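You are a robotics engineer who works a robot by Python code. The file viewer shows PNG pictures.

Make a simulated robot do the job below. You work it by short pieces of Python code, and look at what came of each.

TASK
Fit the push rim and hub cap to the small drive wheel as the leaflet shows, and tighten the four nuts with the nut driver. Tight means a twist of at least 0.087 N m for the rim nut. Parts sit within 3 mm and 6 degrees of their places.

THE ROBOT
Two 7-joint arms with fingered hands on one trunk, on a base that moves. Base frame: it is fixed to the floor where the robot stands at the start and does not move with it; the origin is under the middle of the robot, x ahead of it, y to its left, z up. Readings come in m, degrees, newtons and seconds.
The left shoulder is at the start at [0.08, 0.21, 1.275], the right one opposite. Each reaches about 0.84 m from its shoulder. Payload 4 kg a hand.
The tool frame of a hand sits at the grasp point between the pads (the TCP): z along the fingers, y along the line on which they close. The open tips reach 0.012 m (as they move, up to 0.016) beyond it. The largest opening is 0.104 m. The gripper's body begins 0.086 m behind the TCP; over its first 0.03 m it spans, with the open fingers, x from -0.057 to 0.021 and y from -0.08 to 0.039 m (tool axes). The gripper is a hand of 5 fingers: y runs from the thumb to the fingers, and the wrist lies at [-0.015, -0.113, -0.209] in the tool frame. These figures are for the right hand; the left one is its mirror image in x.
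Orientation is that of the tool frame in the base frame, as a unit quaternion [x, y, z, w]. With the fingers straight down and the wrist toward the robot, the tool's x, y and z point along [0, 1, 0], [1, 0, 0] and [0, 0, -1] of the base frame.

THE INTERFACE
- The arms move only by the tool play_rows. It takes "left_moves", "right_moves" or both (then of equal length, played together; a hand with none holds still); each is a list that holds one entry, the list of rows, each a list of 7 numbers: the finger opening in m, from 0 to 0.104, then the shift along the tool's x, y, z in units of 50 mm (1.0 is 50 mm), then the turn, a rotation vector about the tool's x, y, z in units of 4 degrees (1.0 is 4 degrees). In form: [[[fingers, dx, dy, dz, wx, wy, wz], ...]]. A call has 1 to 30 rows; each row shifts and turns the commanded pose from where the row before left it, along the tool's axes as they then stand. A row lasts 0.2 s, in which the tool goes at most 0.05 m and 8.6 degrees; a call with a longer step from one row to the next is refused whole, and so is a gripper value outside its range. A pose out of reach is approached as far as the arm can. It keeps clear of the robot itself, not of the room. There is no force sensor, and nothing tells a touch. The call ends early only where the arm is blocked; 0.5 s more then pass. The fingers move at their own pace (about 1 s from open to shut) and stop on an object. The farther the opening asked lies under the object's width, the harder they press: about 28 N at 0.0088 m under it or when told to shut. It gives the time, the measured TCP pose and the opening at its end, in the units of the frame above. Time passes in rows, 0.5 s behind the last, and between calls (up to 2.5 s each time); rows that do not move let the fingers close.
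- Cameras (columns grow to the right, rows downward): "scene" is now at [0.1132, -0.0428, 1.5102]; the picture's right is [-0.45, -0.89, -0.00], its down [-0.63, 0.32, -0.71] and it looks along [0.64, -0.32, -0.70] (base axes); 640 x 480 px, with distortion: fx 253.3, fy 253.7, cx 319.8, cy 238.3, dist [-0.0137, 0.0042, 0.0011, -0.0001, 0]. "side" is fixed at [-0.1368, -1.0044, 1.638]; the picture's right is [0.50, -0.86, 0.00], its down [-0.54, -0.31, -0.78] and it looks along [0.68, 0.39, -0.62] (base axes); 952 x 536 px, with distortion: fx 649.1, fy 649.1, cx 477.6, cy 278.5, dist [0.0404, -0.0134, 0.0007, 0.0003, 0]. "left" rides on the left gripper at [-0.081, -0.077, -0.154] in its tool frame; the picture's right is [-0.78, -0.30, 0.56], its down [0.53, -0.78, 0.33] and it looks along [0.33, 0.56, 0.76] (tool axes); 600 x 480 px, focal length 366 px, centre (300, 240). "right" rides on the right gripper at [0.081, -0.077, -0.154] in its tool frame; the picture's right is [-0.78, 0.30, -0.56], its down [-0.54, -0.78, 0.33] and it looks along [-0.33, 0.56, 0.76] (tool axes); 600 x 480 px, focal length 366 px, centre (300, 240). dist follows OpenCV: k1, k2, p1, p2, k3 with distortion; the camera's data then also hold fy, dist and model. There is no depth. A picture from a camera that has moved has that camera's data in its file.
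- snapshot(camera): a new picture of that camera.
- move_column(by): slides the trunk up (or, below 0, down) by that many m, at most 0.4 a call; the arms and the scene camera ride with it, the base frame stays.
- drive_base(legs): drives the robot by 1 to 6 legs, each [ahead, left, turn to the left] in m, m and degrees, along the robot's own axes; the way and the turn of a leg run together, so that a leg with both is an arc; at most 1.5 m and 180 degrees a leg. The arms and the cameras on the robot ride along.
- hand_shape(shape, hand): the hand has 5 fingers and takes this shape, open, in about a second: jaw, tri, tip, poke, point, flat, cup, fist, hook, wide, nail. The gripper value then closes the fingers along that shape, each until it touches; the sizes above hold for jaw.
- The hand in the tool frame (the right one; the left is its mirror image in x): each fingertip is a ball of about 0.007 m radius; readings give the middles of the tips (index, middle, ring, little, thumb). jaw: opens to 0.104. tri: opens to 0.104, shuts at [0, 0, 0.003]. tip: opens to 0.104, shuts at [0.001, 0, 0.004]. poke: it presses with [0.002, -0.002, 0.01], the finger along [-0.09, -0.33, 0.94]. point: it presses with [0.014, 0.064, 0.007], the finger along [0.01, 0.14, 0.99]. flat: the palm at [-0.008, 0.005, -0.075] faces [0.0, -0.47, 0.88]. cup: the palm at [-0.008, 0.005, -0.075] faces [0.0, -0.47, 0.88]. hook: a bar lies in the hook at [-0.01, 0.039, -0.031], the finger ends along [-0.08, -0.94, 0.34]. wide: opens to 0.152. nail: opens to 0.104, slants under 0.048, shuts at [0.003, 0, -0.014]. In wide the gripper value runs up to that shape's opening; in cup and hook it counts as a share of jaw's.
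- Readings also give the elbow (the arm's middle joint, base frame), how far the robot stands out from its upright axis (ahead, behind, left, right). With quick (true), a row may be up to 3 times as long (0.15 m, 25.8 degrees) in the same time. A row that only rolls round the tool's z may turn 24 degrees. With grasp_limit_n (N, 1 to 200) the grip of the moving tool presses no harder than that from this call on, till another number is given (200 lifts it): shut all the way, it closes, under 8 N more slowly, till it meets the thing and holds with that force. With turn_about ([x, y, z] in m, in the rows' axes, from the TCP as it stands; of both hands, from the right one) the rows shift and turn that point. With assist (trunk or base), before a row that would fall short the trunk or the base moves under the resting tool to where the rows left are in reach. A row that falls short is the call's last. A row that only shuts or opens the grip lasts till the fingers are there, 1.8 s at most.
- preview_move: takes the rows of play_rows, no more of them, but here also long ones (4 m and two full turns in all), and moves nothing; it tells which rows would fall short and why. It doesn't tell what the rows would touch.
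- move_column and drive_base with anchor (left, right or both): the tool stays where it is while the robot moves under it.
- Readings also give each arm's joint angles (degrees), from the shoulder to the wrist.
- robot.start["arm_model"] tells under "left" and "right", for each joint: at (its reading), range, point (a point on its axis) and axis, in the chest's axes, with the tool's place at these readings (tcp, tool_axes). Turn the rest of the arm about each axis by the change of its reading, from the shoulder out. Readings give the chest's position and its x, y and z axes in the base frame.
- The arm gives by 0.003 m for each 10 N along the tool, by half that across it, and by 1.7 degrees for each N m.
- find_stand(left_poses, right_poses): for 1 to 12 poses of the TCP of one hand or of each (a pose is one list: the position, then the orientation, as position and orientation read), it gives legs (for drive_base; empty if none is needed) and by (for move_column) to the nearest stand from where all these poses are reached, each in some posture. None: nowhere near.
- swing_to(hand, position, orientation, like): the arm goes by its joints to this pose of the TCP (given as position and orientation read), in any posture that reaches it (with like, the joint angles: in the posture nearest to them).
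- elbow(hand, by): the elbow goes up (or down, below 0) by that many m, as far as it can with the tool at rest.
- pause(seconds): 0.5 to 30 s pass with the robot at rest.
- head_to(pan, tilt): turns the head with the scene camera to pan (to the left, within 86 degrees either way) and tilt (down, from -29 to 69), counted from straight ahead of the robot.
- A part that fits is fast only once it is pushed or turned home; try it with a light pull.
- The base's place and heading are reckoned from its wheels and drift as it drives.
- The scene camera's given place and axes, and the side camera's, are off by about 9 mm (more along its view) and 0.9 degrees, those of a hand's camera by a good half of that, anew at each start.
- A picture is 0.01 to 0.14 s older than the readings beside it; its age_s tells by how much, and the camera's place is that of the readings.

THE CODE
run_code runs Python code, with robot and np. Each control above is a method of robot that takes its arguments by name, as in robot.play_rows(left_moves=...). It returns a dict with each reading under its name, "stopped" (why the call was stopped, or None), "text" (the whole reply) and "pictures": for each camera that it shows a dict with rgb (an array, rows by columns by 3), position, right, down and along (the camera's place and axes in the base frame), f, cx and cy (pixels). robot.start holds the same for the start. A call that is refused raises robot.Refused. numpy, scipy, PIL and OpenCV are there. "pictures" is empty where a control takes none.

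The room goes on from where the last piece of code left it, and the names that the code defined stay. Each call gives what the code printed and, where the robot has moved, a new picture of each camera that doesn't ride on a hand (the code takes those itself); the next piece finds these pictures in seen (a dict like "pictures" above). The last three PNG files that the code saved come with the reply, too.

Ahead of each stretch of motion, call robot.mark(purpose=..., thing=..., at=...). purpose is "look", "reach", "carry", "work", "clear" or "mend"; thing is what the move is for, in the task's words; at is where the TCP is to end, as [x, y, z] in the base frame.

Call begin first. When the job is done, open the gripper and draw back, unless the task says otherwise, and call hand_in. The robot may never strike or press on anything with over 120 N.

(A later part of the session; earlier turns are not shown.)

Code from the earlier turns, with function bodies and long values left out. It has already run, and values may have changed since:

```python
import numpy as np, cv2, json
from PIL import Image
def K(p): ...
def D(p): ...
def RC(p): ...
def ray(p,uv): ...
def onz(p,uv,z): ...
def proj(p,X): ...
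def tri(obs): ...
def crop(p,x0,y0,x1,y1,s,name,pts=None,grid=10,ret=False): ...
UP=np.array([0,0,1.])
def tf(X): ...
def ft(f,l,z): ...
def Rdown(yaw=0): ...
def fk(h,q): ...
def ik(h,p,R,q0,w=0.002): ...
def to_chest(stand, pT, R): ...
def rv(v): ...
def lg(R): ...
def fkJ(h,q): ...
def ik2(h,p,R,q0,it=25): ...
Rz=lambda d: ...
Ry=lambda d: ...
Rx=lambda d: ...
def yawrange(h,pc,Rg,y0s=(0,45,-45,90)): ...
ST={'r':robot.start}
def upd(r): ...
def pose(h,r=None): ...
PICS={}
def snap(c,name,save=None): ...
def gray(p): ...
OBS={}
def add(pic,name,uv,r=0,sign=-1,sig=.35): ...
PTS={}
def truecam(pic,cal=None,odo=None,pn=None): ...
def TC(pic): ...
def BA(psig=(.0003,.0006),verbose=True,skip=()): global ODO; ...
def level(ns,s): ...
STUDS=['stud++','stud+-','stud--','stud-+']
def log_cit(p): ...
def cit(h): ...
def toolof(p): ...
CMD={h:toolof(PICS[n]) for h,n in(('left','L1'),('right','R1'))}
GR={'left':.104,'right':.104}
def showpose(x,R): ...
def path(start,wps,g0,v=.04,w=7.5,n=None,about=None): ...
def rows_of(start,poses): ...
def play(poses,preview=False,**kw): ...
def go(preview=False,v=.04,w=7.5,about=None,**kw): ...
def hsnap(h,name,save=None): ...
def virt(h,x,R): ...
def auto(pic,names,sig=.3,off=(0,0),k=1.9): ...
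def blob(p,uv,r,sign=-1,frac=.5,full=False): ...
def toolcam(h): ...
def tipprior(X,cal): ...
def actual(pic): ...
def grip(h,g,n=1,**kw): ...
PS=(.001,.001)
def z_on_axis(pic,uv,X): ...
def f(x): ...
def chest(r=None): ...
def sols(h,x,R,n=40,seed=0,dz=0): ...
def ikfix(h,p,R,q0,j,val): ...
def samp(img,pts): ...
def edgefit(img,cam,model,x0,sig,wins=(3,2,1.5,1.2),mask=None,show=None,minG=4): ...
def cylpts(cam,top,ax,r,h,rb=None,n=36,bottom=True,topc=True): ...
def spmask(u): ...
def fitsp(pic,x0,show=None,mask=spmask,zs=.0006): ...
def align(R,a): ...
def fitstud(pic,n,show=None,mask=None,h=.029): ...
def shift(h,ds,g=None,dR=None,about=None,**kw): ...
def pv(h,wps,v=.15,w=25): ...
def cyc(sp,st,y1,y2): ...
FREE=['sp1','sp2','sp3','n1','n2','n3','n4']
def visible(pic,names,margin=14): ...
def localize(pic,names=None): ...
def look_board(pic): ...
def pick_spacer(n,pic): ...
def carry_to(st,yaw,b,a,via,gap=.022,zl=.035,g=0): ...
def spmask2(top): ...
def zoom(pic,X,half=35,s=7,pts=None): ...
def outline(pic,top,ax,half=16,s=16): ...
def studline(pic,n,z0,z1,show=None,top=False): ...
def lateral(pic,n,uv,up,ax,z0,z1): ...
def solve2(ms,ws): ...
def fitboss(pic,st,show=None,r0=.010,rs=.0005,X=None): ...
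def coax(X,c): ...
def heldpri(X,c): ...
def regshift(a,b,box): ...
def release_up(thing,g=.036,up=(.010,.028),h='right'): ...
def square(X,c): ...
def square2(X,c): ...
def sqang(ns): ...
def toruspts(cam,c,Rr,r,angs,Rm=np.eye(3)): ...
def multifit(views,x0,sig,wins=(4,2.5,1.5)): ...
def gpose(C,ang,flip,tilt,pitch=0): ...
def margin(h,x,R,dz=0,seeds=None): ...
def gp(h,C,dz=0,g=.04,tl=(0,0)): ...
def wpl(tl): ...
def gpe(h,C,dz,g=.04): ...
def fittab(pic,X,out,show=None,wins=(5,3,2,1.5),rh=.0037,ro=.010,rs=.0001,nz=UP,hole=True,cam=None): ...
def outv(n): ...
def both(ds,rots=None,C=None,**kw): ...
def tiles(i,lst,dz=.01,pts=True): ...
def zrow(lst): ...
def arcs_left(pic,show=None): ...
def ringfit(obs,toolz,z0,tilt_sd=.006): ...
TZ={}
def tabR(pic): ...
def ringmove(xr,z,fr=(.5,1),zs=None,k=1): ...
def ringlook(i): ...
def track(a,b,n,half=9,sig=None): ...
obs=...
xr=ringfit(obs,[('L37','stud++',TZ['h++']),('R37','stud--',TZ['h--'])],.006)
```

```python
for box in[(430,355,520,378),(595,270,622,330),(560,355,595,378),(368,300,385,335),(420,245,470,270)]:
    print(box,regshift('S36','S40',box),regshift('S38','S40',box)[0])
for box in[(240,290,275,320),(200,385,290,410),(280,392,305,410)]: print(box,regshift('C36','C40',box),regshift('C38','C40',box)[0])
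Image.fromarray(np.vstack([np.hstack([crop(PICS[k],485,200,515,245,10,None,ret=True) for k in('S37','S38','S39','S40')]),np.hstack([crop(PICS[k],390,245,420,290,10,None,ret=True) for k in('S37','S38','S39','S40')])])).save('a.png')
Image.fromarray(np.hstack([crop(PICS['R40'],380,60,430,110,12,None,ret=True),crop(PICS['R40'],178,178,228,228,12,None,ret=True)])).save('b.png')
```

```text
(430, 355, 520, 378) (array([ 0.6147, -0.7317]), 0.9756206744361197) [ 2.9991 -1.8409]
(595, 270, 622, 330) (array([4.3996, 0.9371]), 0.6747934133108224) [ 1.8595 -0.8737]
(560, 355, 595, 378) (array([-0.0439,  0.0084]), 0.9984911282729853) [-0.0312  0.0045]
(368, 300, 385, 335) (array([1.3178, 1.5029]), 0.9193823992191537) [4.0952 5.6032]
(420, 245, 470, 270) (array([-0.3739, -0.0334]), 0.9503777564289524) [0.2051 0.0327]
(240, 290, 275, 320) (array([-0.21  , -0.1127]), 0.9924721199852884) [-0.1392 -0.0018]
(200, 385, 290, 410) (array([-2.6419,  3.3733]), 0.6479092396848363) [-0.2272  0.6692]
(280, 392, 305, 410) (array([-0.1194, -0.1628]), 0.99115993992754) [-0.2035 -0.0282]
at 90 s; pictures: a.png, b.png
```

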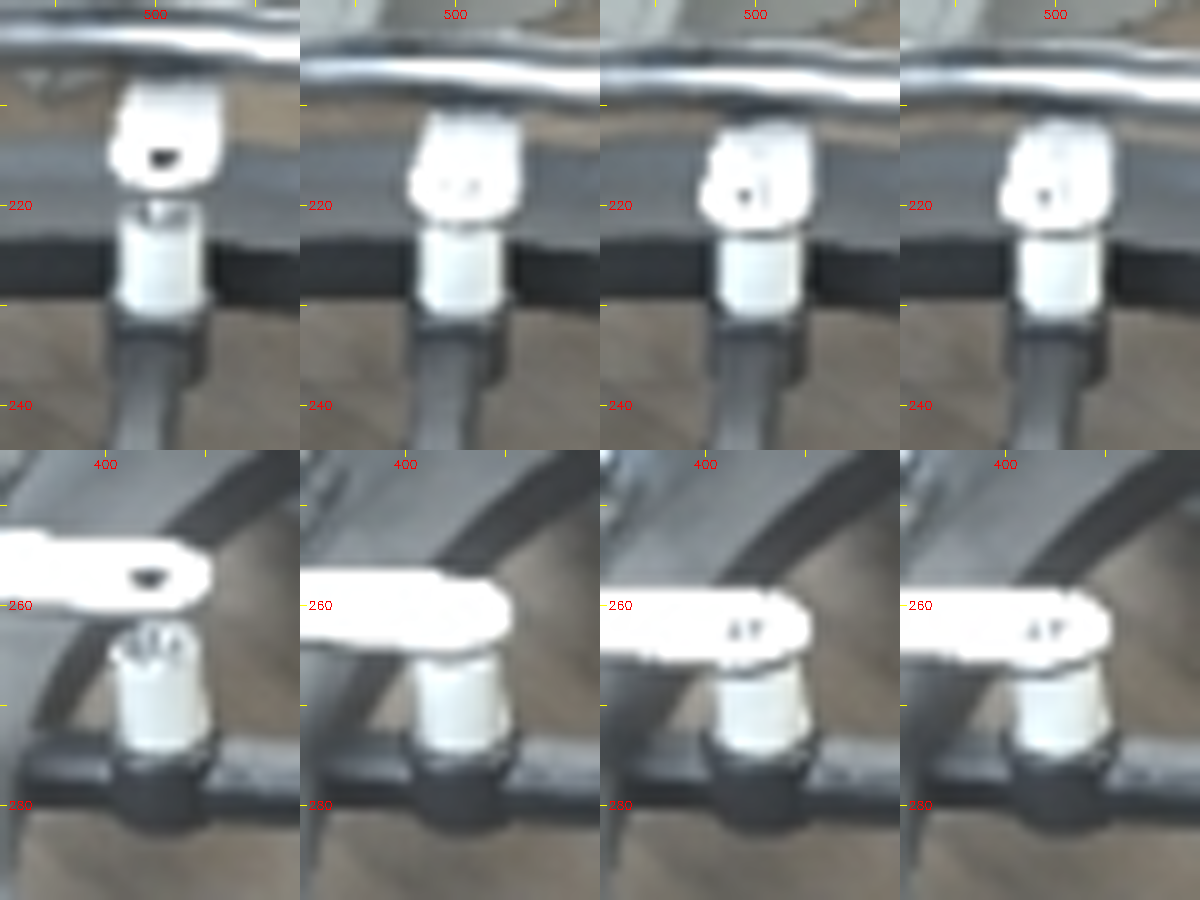

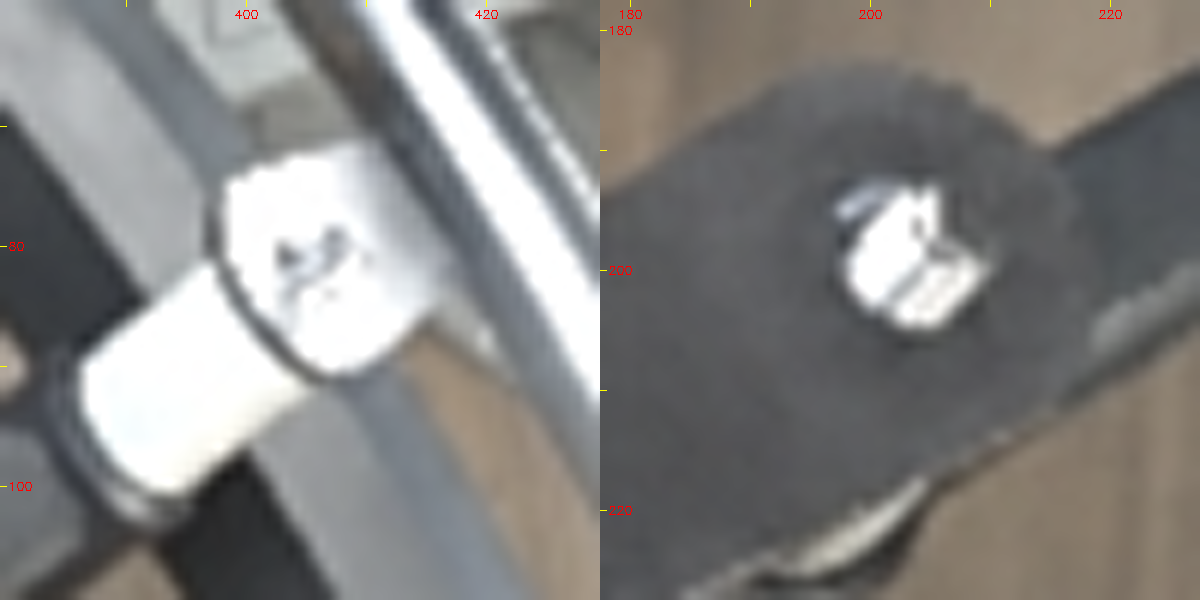

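```python
def hexpts(cam,top,Rm,af,h,rb=None,ch=.0006):
    """Rm columns: normal of one flat, the other in-plane axis, and the axis (pointing down)"""
    rc=af/2/np.cos(np.pi/6);a=np.radians(np.arange(7)*60+30);V=top+rc*(np.outer(np.cos(a),Rm[:,0])+np.outer(np.sin(a),Rm[:,1]));ax=Rm[:,2];Pm=[];Tm=[]
    fr=[((V[i]+V[i+1])/2-top)@(cam['position']-(V[i]+V[i+1])/2)>0 for i in range(6)]
    for i in range(6):
        d=V[i+1]-V[i]
        for s_ in(.2,.35,.5,.65,.8):
            q=V[i]+d*s_+ax*((h-ch*.5) if fr[i] else ch*.5);Pm.append(q);Tm.append(q+d*.05)
        if fr[i]!=fr[i-1]:
            for s_ in np.linspace(.2,.8,5): q=top+(V[i]-top)*.97+ax*h*s_;Pm.append(q);Tm.append(q+ax*.0003)
    return np.array(Pm),np.array(Tm),fr
def hexmodel(cam,fn,x0,rb=.003):
    """keeps the visible set fixed at the start values"""
    top,Rm,af,h=fn(x0);fr=hexpts(cam,top,Rm,af,h)[2]
    def model(x):
        top,Rm,af,h=fn(x);rc=af/2/np.cos(np.pi/6);a=np.radians(np.arange(7)*60+30);V=top+rc*(np.outer(np.cos(a),Rm[:,0])+np.outer(np.sin(a),Rm[:,1]));ax=Rm[:,2];Pm=[];Tm=[]
        for i in range(6):
            d=V[i+1]-V[i]
            for s_ in(.2,.35,.5,.65,.8):
                q=V[i]+d*s_+ax*((h-.0003) if fr[i] else .0003);Pm.append(q);Tm.append(q+d*.05)
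            if fr[i]!=fr[i-1]:
                for s_ in np.linspace(.2,.8,5): q=top+(V[i]-top)*.97+ax*h*s_;Pm.append(q);Tm.append(q+ax*.0003)
        if rb:
            for t in np.linspace(0,2*np.pi,14,endpoint=False):
                Pm.append(top+ax*.0004+rb*(np.cos(t)*Rm[:,0]+np.sin(t)*Rm[:,1]));Tm.append(top+ax*.0004+rb*(np.cos(t+.05)*Rm[:,0]+np.sin(t+.05)*Rm[:,1]))
        return np.array(Pm),np.array(Tm)
    return model
def Rhex(a): e=ft(np.cos(a),np.sin(a),0);return np.array([e,np.cross(-UP,e),-UP]).T
def edgescore(img,cam,model,x,mask=None):
    im=cv2.GaussianBlur(img.astype(np.float32),(0,0),.6);Pm,Tm=model(x);u=proj(cam,Pm);t=proj(cam,Tm)-u;t/=np.linalg.norm(t,axis=1,keepdims=True);n=t[:,::-1]*[1,-1]
    g=np.linalg.norm(samp(im,u+.7*n)-samp(im,u-.7*n),axis=1)
    if mask is not None: g=g[mask(u)]
    return np.sqrt(g).mean()
NUTA={};ims=[]
for n,k in[('n1','R4'),('n1','R5'),('n1','R12'),('n2','R5'),('n2','R19'),('n3','R25'),('n4','R25'),('n4','R19')]:
    p=TC(k);fn=lambda x:(PTS[n]+[x[0],x[1],0],Rhex(x[2]),x[3],x[4])
    sc=[edgescore(p['rgb'],p,hexmodel(p,fn,[0,0,a,.01,.01],None),[0,0,a,.01,.01]) for a in np.radians(np.arange(0,60,3))];a=np.radians(3*np.argmax(sc))
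    x0=[0,0,a,.01,.01];u=proj(p,PTS[n])[0].astype(int)
    x,sd,rms,m=edgefit(p['rgb'],p,hexmodel(p,fn,x0),x0,[.001,.001,.2,.001,.002],wins=(2,1.5,1.2),show=((u[0]-22,u[1]-18,u[0]+18,u[1]+22),10,'t.png'))
    print(n,k,'flat normal %.1f'%(np.degrees(x[2])%60),'AF %.2f h %.2f'%(x[3]*1e3,x[4]*1e3),np.round(x[:2]*1e3,2),round(rms,2));NUTA.setdefault(n,[]).append(np.degrees(x[2])%60);ims.append(np.array(Image.open('t.png')))
Image.fromarray(np.vstack([np.hstack(ims[:4]),np.hstack(ims[4:])])).save('t.png')
for n in['n1','n2','n3','n4','p1','p2','p3','p4','b1']: print(n,tf(PTS[n]))
```

```text
n1 R4 flat normal 15.1 AF 9.61 h 11.51 [ 0.02 -0.3 ] 0.47
n1 R5 flat normal 13.0 AF 9.70 h 11.39 [ 0.17 -0.27] 0.56
n1 R12 flat normal 12.0 AF 9.69 h 10.67 [ 0.2  -0.09] 0.39
n2 R5 flat normal 4.4 AF 9.62 h 10.53 [ 0.18 -0.19] 0.39
n2 R19 flat normal 4.6 AF 9.90 h 10.89 [-0.05 -0.44] 0.4
n3 R25 flat normal 29.3 AF 9.78 h 10.42 [-0.13 -0.15] 0.45
n4 R25 flat normal 39.4 AF 9.91 h 10.71 [-0.08 -0.42] 0.39
n4 R19 flat normal 39.3 AF 10.19 h 10.25 [-0.02 -0.49] 0.26
n1 [ 0.7558 -0.5921  0.8701]
n2 [ 0.7944 -0.6218  0.8702]
n3 [ 0.8821 -0.6629  0.8702]
n4 [ 0.827  -0.7109  0.8702]
p1 [ 0.8219 -0.5979  0.869 ]
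p2 [ 0.7617 -0.5975  0.8698]
p3 [ 0.8213 -0.6877  0.8638]
p4 [ 0.761  -0.6871  0.8643]
b1 [ 0.9019 -0.5587  0.8607]
at 90 s; pictures: t.png
```

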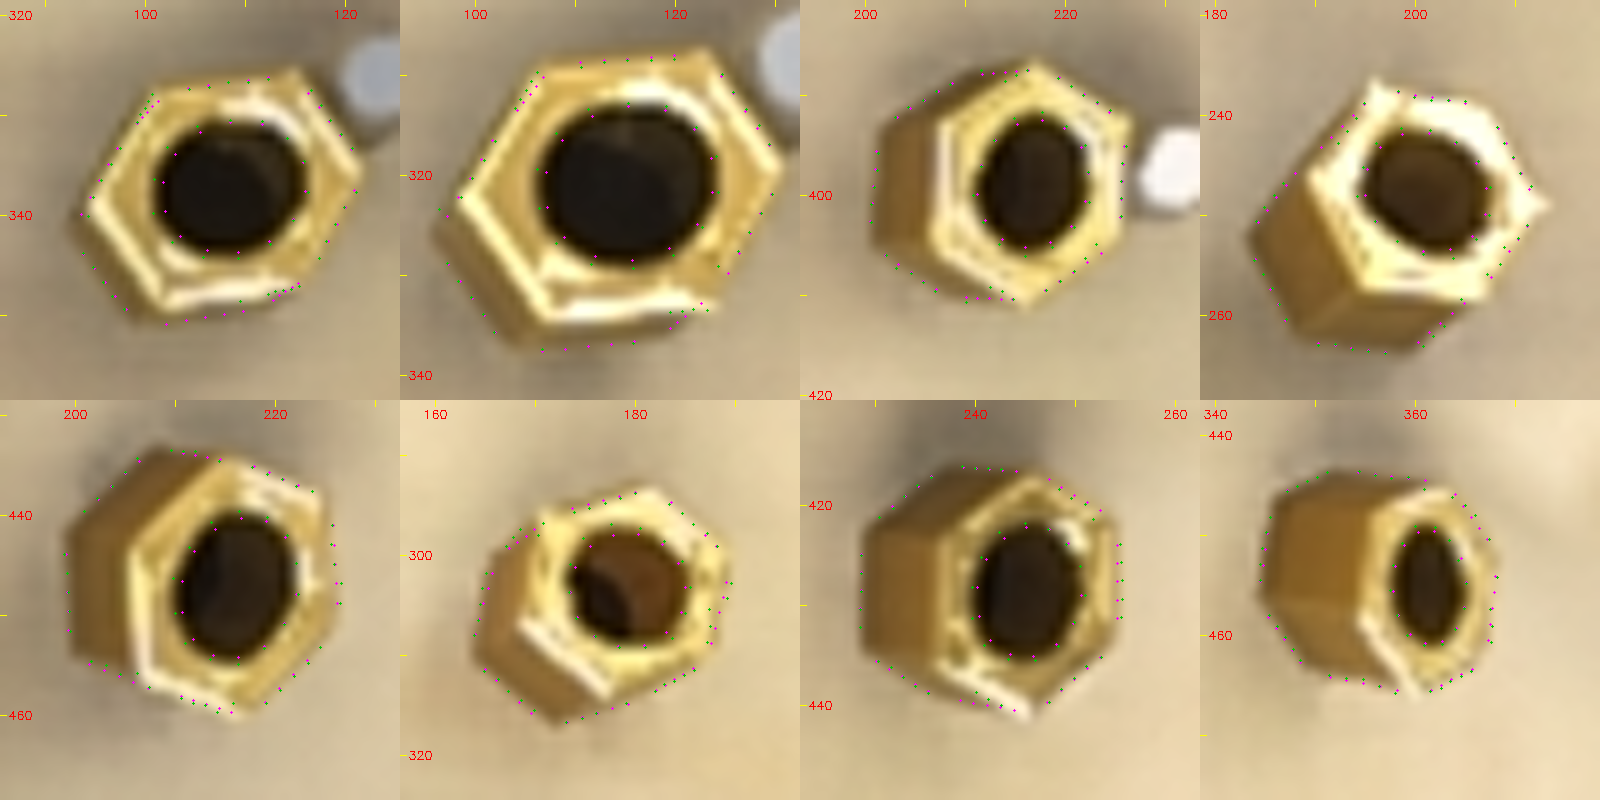

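```python
def segdist(a,b,c,d):
    t=np.linspace(0,1,15)[:,None];P1=a+(b-a)*t;P2=c+(d-c)*np.linspace(0,1,40)[:,None];return np.linalg.norm(P1[:,None]-P2[None],axis=2).min()
c,Rc=chest();out=[]
for f_ in(.70,.76,.82,.88):
  for z_ in(.96,1.0,1.04):
    for yaw in(-80,-70,-60,-50,-40):
      for tl in(10,20,30,40):
        for pt in(-15,0,15):
          R=Rdown(yaw)@Rx(-tl)@Ry(pt);x=ft(f_,.06,z_);v=virt('left',x,R);uv=proj(v,[PTS[s_] for s_ in STUDS])
          m=min(min(max(u[0]-335,130-u[1]) for u in uv),575-uv[:,0].max(),uv[:,1].min()-40,440-uv[:,1].max())
          if m<0: continue
          q,e=ik2('left',Rc.T@(x-c),Rc.T@R,np.array([30,35,10,85,50,-90,-50.]),25)
          if e>.001 or q[5]<-106: continue
          Pp=np.array([c+Rc@p for p in fkJ('left',q)[3]]);cl=min(segdist(Pp[3],Pp[5],v['position'],PTS[s_]) for s_ in STUDS)
          out.append((round(np.mean([np.linalg.norm(PTS[s_]-v['position']) for s_ in STUDS]),3),round(cl,3),round(v['position'][2],3),round(m),f_,z_,yaw,tl,pt,np.round(q).tolist()))
out=[o for o in out if o[1]>.085]
for o in sorted(out)[:12]: print(o)
```

```text
at 90 s; pictures: none, as the robot has not moved
```

```python
out=[]
for f_ in(.62,.68,.74,.80,.86):
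 for l_ in(.04,.10):
  for z_ in(.95,1.0,1.05):
    for yaw in(-75,-65,-55,-45,-35):
      for tl in(10,20,30,40):
        for pt in(-15,0,15,30):
          R=Rdown(yaw)@Rx(-tl)@Ry(pt);x=ft(f_,l_,z_);v=virt('left',x,R);uv=proj(v,[PTS[s_] for s_ in STUDS])
          m=min(min(max(u[0]-325,135-u[1]) for u in uv),580-uv[:,0].max(),uv[:,1].min()-30,450-uv[:,1].max())
          if m<0: continue
          q,e=ik2('left',Rc.T@(x-c),Rc.T@R,np.array([30,35,10,85,50,-90,-50.]),20)
          if e>.001: continue
          Pp=np.array([c+Rc@p for p in fkJ('left',q)[3]]);cl=min(segdist(Pp[3],Pp[5],v['position'],PTS[s_]) for s_ in STUDS)
          out.append((round(float(np.mean([np.linalg.norm(PTS[s_]-v['position']) for s_ in STUDS])),3),round(float(cl),3),round(float(v['position'][2]),3),round(m),f_,l_,z_,yaw,tl,pt,np.round(q).tolist()))
print(len(out))
for o in sorted(out,key=lambda o:-o[1])[:10]: print(o)
print()
for o in sorted([o for o in out if o[1]>.07])[:10]: print(o)
v=TC('L3');Pp=np.array([c+Rc@p for p in fkJ('left',PICS['L3']['read']['left_joint angles'])[3]]);print([segdist(Pp[3],Pp[5],v['position'],PTS[s_]) for s_ in STUDS])
```

```text
69
(0.589, 0.081, 1.183, 0, 0.68, 0.1, 1.05, -35, 20, -15, [96.0, 28.0, -45.0, 109.0, 88.0, -107.0, -40.0])
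(0.57, 0.076, 1.143, 13, 0.62, 0.04, 1.05, -35, 30, 0, [-13.0, -31.0, 73.0, 132.0, 97.0, -89.0, -59.0])
(0.557, 0.076, 1.183, 1, 0.86, 0.1, 1.05, -55, 20, -15, [62.0, 63.0, -58.0, 61.0, 108.0, -89.0, -60.0])
(0.582, 0.075, 1.156, 10, 0.74, 0.1, 1.05, -45, 30, -15, [88.0, 38.0, -52.0, 91.0, 101.0, -96.0, -53.0])
(0.567, 0.073, 1.017, 12, 0.62, 0.04, 1.0, -65, 40, 30, [-2.0, -35.0, 55.0, 116.0, 110.0, -88.0, -109.0])
(0.519, 0.073, 1.143, 4, 0.8, 0.04, 1.05, -65, 30, 0, [73.0, 43.0, -54.0, 88.0, 100.0, -88.0, -65.0])
(0.527, 0.072, 1.127, 6, 0.8, 0.04, 1.05, -55, 40, -15, [72.0, 40.0, -51.0, 80.0, 109.0, -90.0, -63.0])
(0.537, 0.071, 1.127, 5, 0.74, 0.04, 1.05, -45, 40, -15, [84.0, 22.0, -44.0, 99.0, 96.0, -97.0, -56.0])
(0.575, 0.071, 1.156, 8, 0.8, 0.1, 1.05, -55, 30, -15, [76.0, 54.0, -60.0, 72.0, 114.0, -91.0, -64.0])
(0.58, 0.07, 1.017, 1, 0.62, 0.04, 1.0, -75, 40, 30, [-20.0, -37.0, 66.0, 110.0, 115.0, -91.0, -110.0])

(0.519, 0.073, 1.143, 4, 0.8, 0.04, 1.05, -65, 30, 0, [73.0, 43.0, -54.0, 88.0, 100.0, -88.0, -65.0])
(0.527, 0.072, 1.127, 6, 0.8, 0.04, 1.05, -55, 40, -15, [72.0, 40.0, -51.0, 80.0, 109.0, -90.0, -63.0])
(0.537, 0.071, 1.127, 5, 0.74, 0.04, 1.05, -45, 40, -15, [84.0, 22.0, -44.0, 99.0, 96.0, -97.0, -56.0])
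(0.557, 0.076, 1.183, 1, 0.86, 0.1, 1.05, -55, 20, -15, [62.0, 63.0, -58.0, 61.0, 108.0, -89.0, -60.0])
(0.567, 0.073, 1.017, 12, 0.62, 0.04, 1.0, -65, 40, 30, [-2.0, -35.0, 55.0, 116.0, 110.0, -88.0, -109.0])
(0.57, 0.076, 1.143, 13, 0.62, 0.04, 1.05, -35, 30, 0, [-13.0, -31.0, 73.0, 132.0, 97.0, -89.0, -59.0])
(0.575, 0.071, 1.156, 8, 0.8, 0.1, 1.05, -55, 30, -15, [76.0, 54.0, -60.0, 72.0, 114.0, -91.0, -64.0])
(0.582, 0.075, 1.156, 10, 0.74, 0.1, 1.05, -45, 30, -15, [88.0, 38.0, -52.0, 91.0, 101.0, -96.0, -53.0])
(0.589, 0.081, 1.183, 0, 0.68, 0.1, 1.05, -35, 20, -15, [96.0, 28.0, -45.0, 109.0, 88.0, -107.0, -40.0])
[np.float64(0.031574428455155096), np.float64(0.031574428455155096), np.float64(0.031574428455155096), np.float64(0.031574428455155096)]
at 90 s; pictures: none, as the robot has not moved
```

```python
NA={'n1':13,'n2':4.5,'n3':29.3,'n4':39.3}
robot.mark(purpose='reach',thing='rim nut',at=PTS['n2'].tolist())
r=upd(robot.hand_shape(shape='tip',hand='right'));GR['right']=.104
LW=(ft(.80,.045,1.05),Rdown(-63)@Rx(-29),.035)
go(left=[(ft(.87,-.03,1.03),Rdown(20)@Rx(-8),.035),LW],right=[(ft(.785,-.58,.965),Rdown(25),.04),(PTS['n2']+[0,0,.035],Rdown(NA['n2']),.024)],w=8.2)
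print(ST['r']['left_joint angles'],ST['r']['right_joint angles'],ST['r']['right_fingertips'])
look_board('R41');hsnap('left','L41')
Image.fromarray(np.hstack([PICS['L41']['rgb'],PICS['R41']['rgb']])).save('a.png')
x,R=actual('R41');print(R.T@(PTS['n2']-x))
```

```text
left t 95.6 tf [0.7995 0.0444 1.0482] yaw/tilts [-60.05 -27.24 -11.08] err [-0.5 -0.6 -1.8] w 0.0351 stop None
right t 95.6 tf [ 0.7952 -0.6211  0.9088] yaw/tilts [ 4.81  0.23 -0.28] err [0.8 0.8 3.6] w 0.0252 stop None
[34.7, 30.8, 5.6, 89.9, 71.8, -113.1, -65.6] [39.7, 17.8, -1.0, 95.3, 24.7, -84.8, -39.6] [[0.0009, 0.0193, 0.0044], [-0.0088, -0.0039, -0.0469], [-0.0253, -0.0069, -0.0559], [-0.036, -0.0082, -0.0628], [-0.0012, -0.02, 0.0037]]
R41 cam-derived tf [ 0.7955 -0.62    0.9091] yaw/tilts [ 4.84  0.24 -0.26] vs cmd [1.1 1.8 3.9] [-0.28  0.22  0.34]
n1 [190.  350.4] [ 0.5 -0.3]; n2 [267.4 317. ] [ 0.7 -0.6]; b1 [255.1 147. ] [ 0.3 -1. ]; 
R41 loc [-0.1 -0.1 -0.8] [ 0.    0.01 -0.02] cost 0.7 3
n1 [190.  350.4] [0.1 0.2]; n2 [267.4 317. ] [ 0.1 -0. ]; b1 [255.1 147. ] [-0.1 -0.1]; 
R41 loc [-0.1 -0.1 -0.8] [ 0.    0.01 -0.02] cost 0.7 3
L41 cam-derived tf [0.7991 0.045  1.0486] yaw/tilts [-60.1  -27.24 -10.97] vs cmd [-0.9 -0.  -1.4] [-0.19 -0.13  0.26]
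[-0.0013 -0.001   0.038 ]
at 96 s; pictures: scene, side, a.png
```

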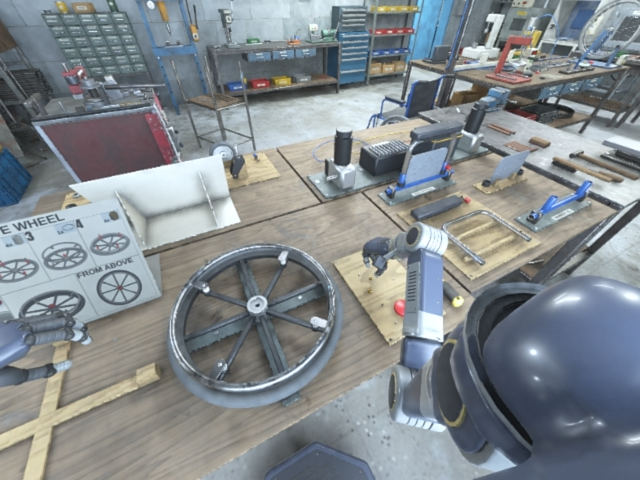

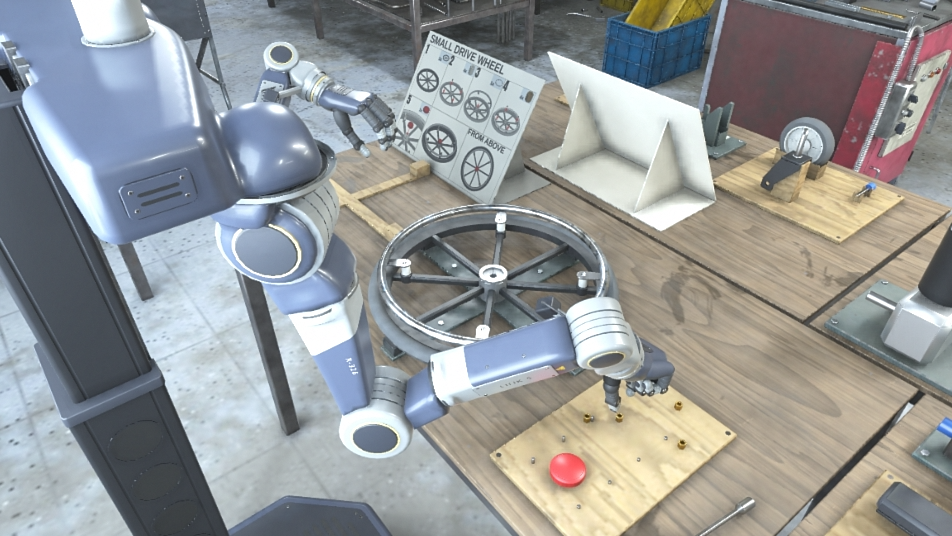

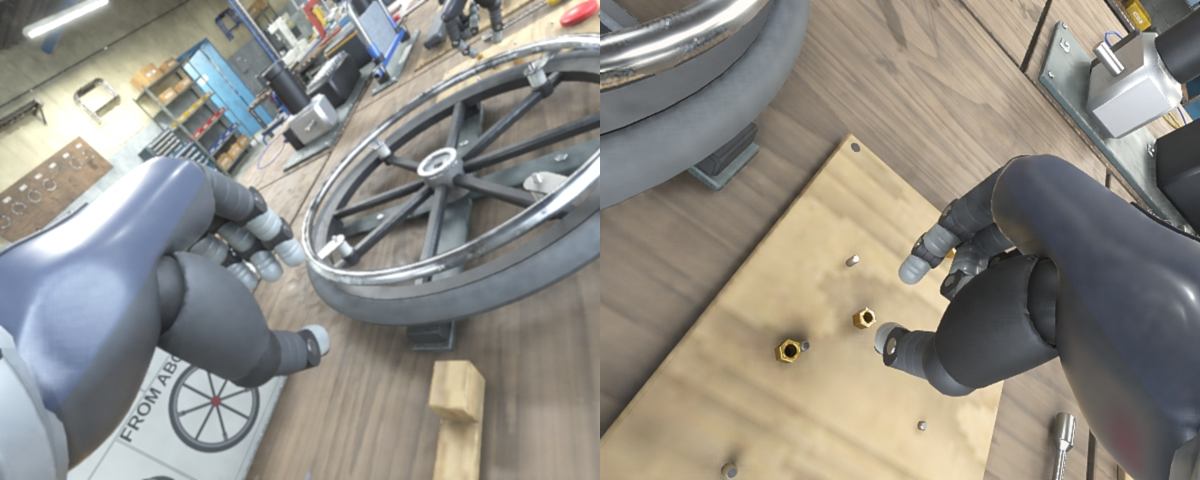

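```python
NT=np.array([.0002,-.0003,.0012])
def to_nut(n,pic):
    x,R=actual(pic);e=x-CMD['right'][0];Rg=CMD['right'][1]
    tg=PTS[n]-R@NT-e;print('correction',np.round(tf(tg-CMD['right'][0])*1e3,1))
    play({'right':path(CMD['right'],[(tg+[0,0,.016],Rg,.024),(tg,Rg,.024)],GR['right'],v=.011)})
to_nut('n2','R41')
look_board('R42');x,R=actual('R42');print(R.T@(PTS['n2']-x),ST['r']['right_fingertips'])
crop(PICS['R42'],260,240,350,370,7,'a.png',proj(toolcam('right'),np.r_[np.array(ST['r']['right_fingertips'])[[0,4]],[R.T@(PTS['n2']-x)]]))
```

```text
correction [ -0.7  -1.8 -36.8]
right t 97.7 tf [ 0.7946 -0.6224  0.8721] yaw/tilts [ 4.81  0.07 -0.32] err [0.9 1.1 3.8] w 0.0243 stop None
R42 cam-derived tf [ 0.7944 -0.6223  0.8731] yaw/tilts [ 4.83  0.16 -0.24] vs cmd [0.6 1.3 4.7] [-0.25  0.14  0.33]
n1 [215.6 337.1] [ 1.5 -0.3]; n2 [300.2 300.8] [ 1.8 -0.7]; b1 [279.  114.5] [ 0.8 -1.7]; 
R42 loc [ 0.  -0.1 -1.5] [ 0.    0.01 -0.03] cost 2.1 3
n1 [215.6 337.1] [0.3 0.3]; n2 [300.2 300.8] [0.2 0. ]; b1 [279.  114.5] [-0.2 -0.2]; 
R42 loc [ 0.  -0.1 -1.5] [ 0.    0.01 -0.03] cost 2.1 3
[0.0006 0.0001 0.0013] [[0.0001, 0.0173, 0.0045], [-0.0088, -0.0039, -0.0469], [-0.0253, -0.0069, -0.0559], [-0.036, -0.0082, -0.0628], [-0.0012, -0.02, 0.0037]]
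at 98 s; pictures: scene, side, a.png
```

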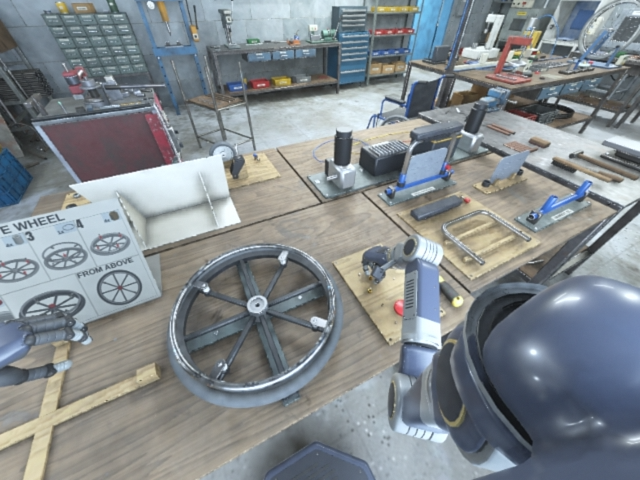

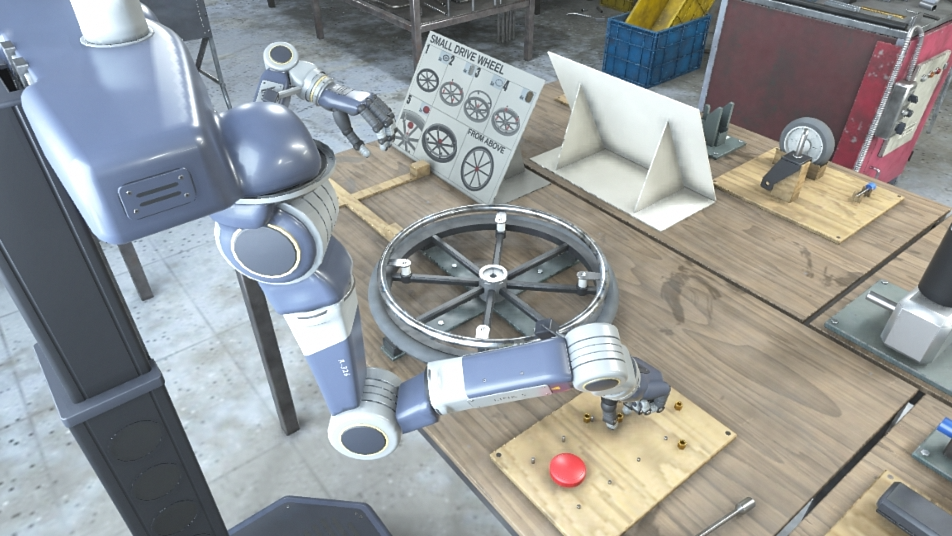

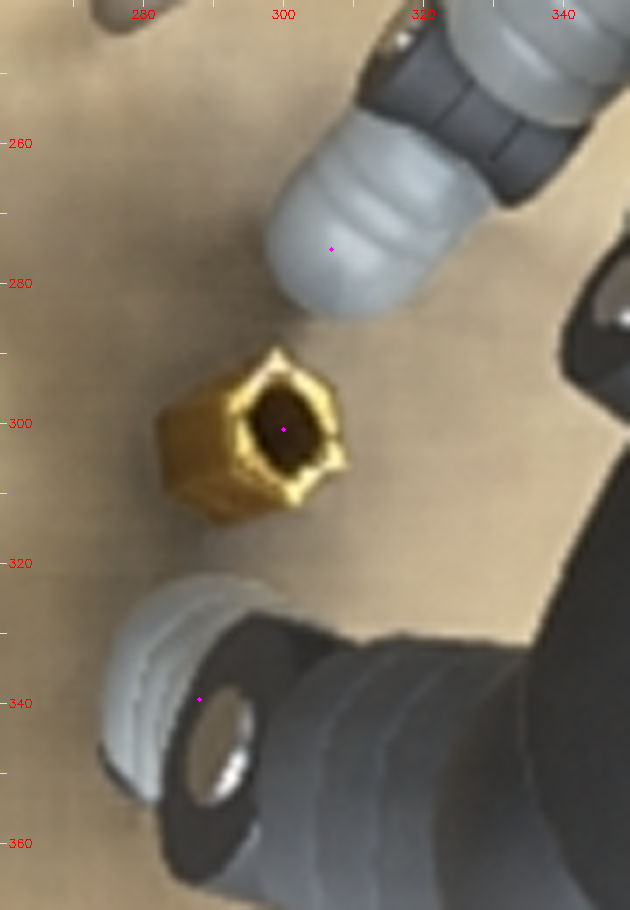

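```python
def nutpose(x): return x[:3],rv([-x[4],x[3],0])@np.array([[np.cos(x[5]),-np.sin(x[5]),0],[np.sin(x[5]),np.cos(x[5]),0],[0,0,1.]]),.0098,.0104
def fitnut(pic,x0,show=None,mask=None,zs=.0004,wins=(2.5,1.8,1.2)):
    cam=toolcam('right');x0=np.array(x0,float)
    x,sd,rms,m=edgefit(PICS[pic]['rgb'],cam,hexmodel(cam,nutpose,x0),x0,[.002,.002,zs,.1,.1,.15],wins=wins,mask=mask,show=show and((272,280,322,325),14,show))
    ax=nutpose(x)[1][:,2];print(pic,'top',np.round(x[:3]*1e3,2),'tilt',np.round(np.degrees(x[3:5]),1),'turn %.1f'%np.degrees(x[5]),'bottom',np.round((x[:3]+ax*.0104)*1e3,2),'sd',np.round(np.degrees(sd[3:]),1),round(rms,2),m);return x,ax
xn,an=fitnut('R42',[.0006,.0001,.0013,0,0,np.pi/2],'a.png')
c=CMD['right'][1]@np.array([.0007,0,0])
shift('right',[c,c,c,c],g=[.024,0,0,0],grasp_limit_n=7);FREE.remove('n2')
print(ST['r']['right_fingertips'])
hsnap('right','R43');xn,an=fitnut('R43',xn,'b.png')
```

```text
R42 top [0.55 0.49 1.42] tilt [-1.  -0.6] turn 91.2 bottom [ 0.37  0.38 11.82] sd [0.8 0.9 1.7] 0.46 50
right t 99.8 tf [ 0.7946 -0.6219  0.8717] yaw/tilts [ 4.72  0.07 -0.32] err [0.9 1.  3.4] w 0.0072 stop None
[[0.0018, 0.0085, 0.0038], [-0.0085, -0.004, -0.0556], [-0.0251, -0.0067, -0.0637], [-0.0362, -0.0068, -0.0683], [-0.0009, -0.012, 0.0022]]
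R43 cam-derived tf [ 0.7947 -0.622   0.8724] yaw/tilts [ 4.85  0.18 -0.26] vs cmd [1.  0.9 4. ] [-0.27  0.16  0.35]
R43 top [1.06 0.87 1.27] tilt [ -7.3 -11.1] turn 102.2 bottom [-0.26 -1.12 11.39] sd [1.  1.5 1.1] 0.5 40
at 100 s; pictures: scene, side, a.png, b.png
```

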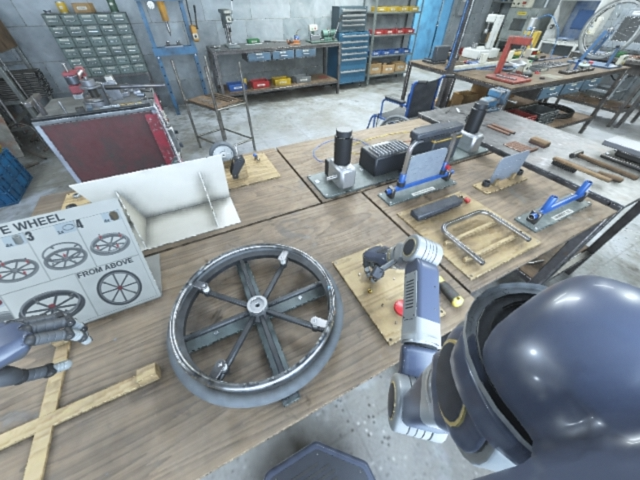

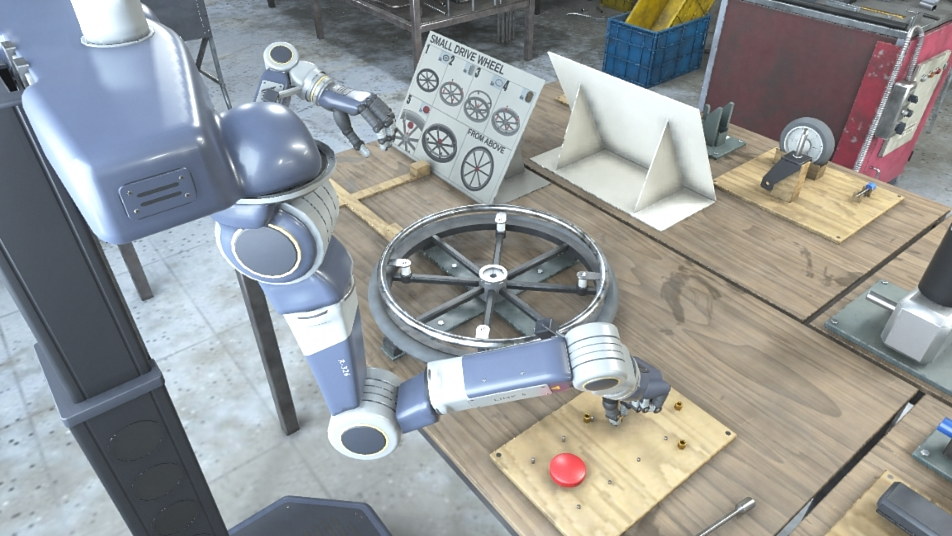

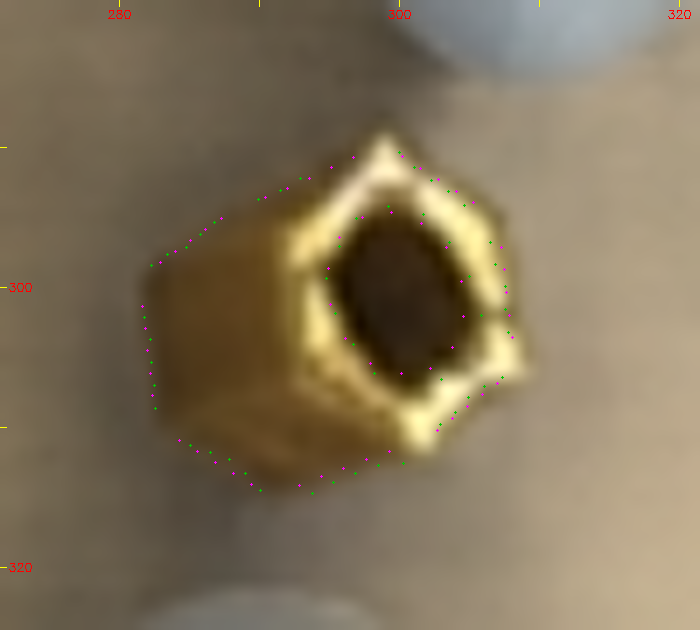

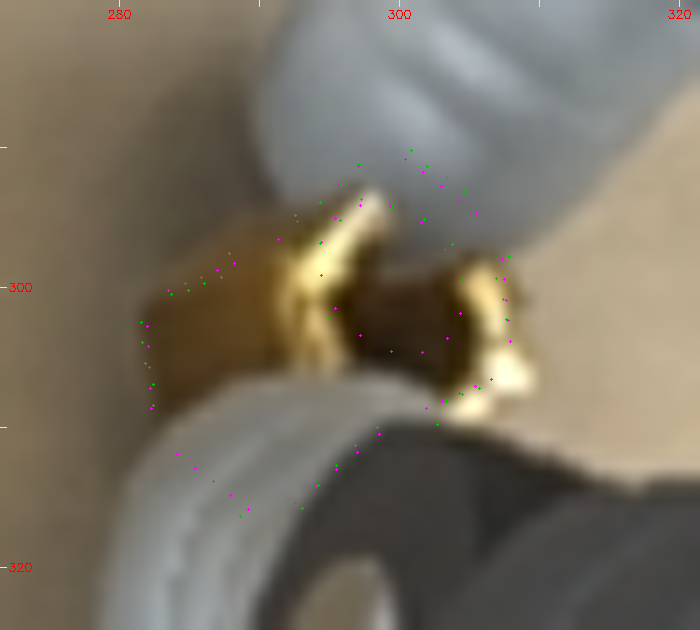

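```python
def nmask(u): return (np.linalg.norm(u-[301,287],axis=1)>13)&(np.linalg.norm(u-[295,322.5],axis=1)>17.5)&(u[:,1]<308.5)
xn,an=fitnut('R43',[.0003,-.0002,.0014,0,0,np.pi/2],'b.png',nmask)
def turnrange(st,y0,y1,zt=.0115):
    X=PTS[st]+[0,0,zt];x0,R0_=CMD['right']
    ps=path(CMD['right'],[(x0+[0,0,.09],R0_,0),(X+[0,0,.03],Rdown(y0),0),(X,Rdown(y0),0)],0,n=10)
    ys=np.arange(y0-15,y1-1,-15);ps+=[(X,Rdown(y),0) for y in ys]
    t=play({'right':ps[:30]},True).split('\n')[0];return t,dict(zip(range(11,31),ys.tolist()))
for st,y0,y1 in[('stud--',70,-200),('stud+-',65,-120),('stud++',90,-90),('stud-+',130,-140)]:
    t,m=turnrange(st,y0,y1);print(st,y0,t[:260])
```

```text
R43 top [-0.02 -0.28  1.44] tilt [ 0.1 -1.7] turn 88.1 bottom [-0.01 -0.59 11.83] sd [1.  1.8 3.2] 0.55 20
stud-- 70 every row is in reach
stud+- 65 every row is in reach
stud++ 90 right hand would fall short: row 21, 22 (row 21: joint 4 at its end (1 is at the shoulder); short by 0.002 m and 12.0 degrees; no clear posture reaches the last pose from here; it does with the base 0.071 m ahead and 0.071 to the left; it does with the tool tu
stud-+ 130 every row is in reach
at 100 s; pictures: scene, side, b.png
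```

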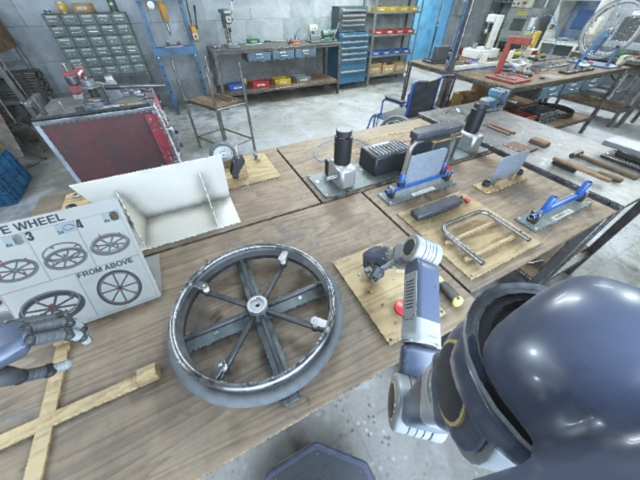

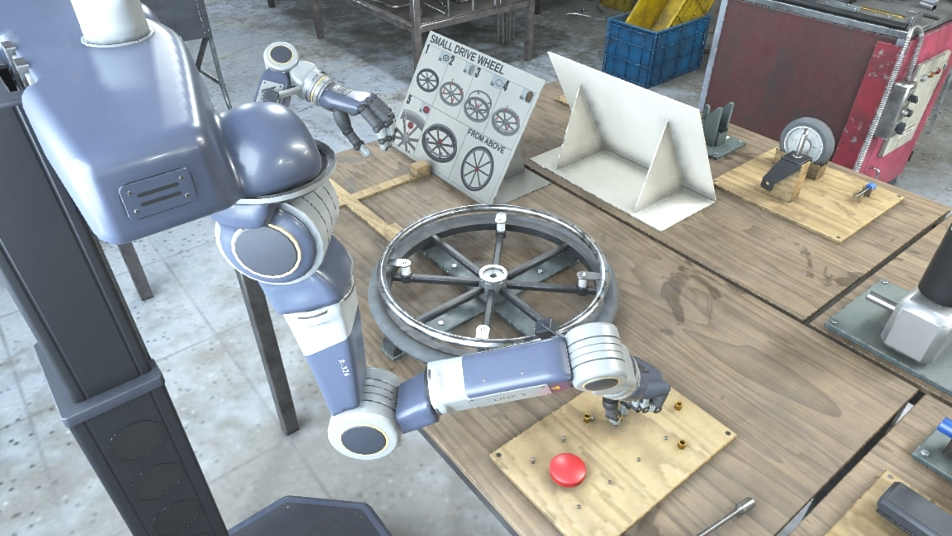

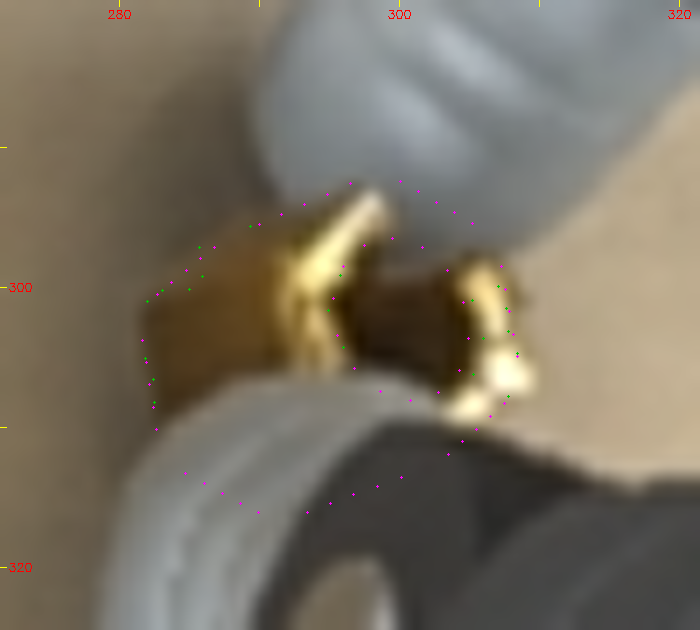

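```python
def carry_nut(st,yaw,xn,via,gap=.022):
    x0,R0_=CMD['right'];b=xn[:3]+[0,0,.0104];Rg=Rdown(yaw);tg=PTS[st]+[0,0,gap]-Rg@b-ft(0,.0005,.002)
    robot.mark(purpose='carry',thing='rim nut',at=(PTS[st]+[0,0,.011]).tolist())
    ps=[(x0+[0,0,z],R0_,0) for z in(.006,.014)];wps=[(x0+[0,0,.045],rv(lg(Rg@R0_.T)*.05)@R0_,0)]
    for i,p in enumerate(via): wps.append((ft(*p),rv(lg(Rg@R0_.T)*(i+1)/(len(via)+1))@R0_,0))
    play({'right':ps+path(ps[-1][:2],wps+[(tg,Rg,0)],0,v=.04,w=8)})
    print(ST['r']['right_joint angles'])
def lookall(i,st,dz=.01,pts=None):
    hsnap('right',f'R{i}');hsnap('left',f'L{i}');snap('side',f'S{i}');snap('scene',f'C{i}')
    Image.fromarray(np.hstack([zoom(k+str(i),PTS[st]+[0,0,dz],h_,s_,pts) for k,h_,s_ in(('R',35,8),('L',20,14),('S',20,14))])).save('c.png')
carry_nut('stud--',60,xn,[(.77,-.55,.975),(.728,-.43,.978)])
lookall(44,'stud--',.015);Image.fromarray(PICS['R44']['rgb']).save('a.png')
xn,an=fitnut('R44',xn,'b.png',nmask)
```

```text
right t 102.8 tf [ 0.7195 -0.3913  0.9653] yaw/tilts [60.09 -0.13 -0.22] err [0.8 1.3 3. ] w 0.0072 stop None
[26.4, 11.5, -12.8, 116.3, 40.7, -109.6, -53.6]
R44 cam-derived tf [ 0.718  -0.3915  0.9644] yaw/tilts [60.09  0.07 -0.29] vs cmd [-0.7  1.1  2.1] [-0.2  -0.22  0.09]
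L44 cam-derived tf [0.7994 0.0455 1.049 ] yaw/tilts [-60.1  -27.25 -10.98] vs cmd [-0.6  0.5 -1. ] [-0.21 -0.12  0.26]
R44 top [ 0.61 -1.1   1.53] tilt [-2.9  4.5] turn 93.4 bottom [ 0.08 -0.28 11.89] sd [1.1 2.  3.3] 0.38 15
at 103 s; pictures: scene, side, c.png, a.png, b.png
```

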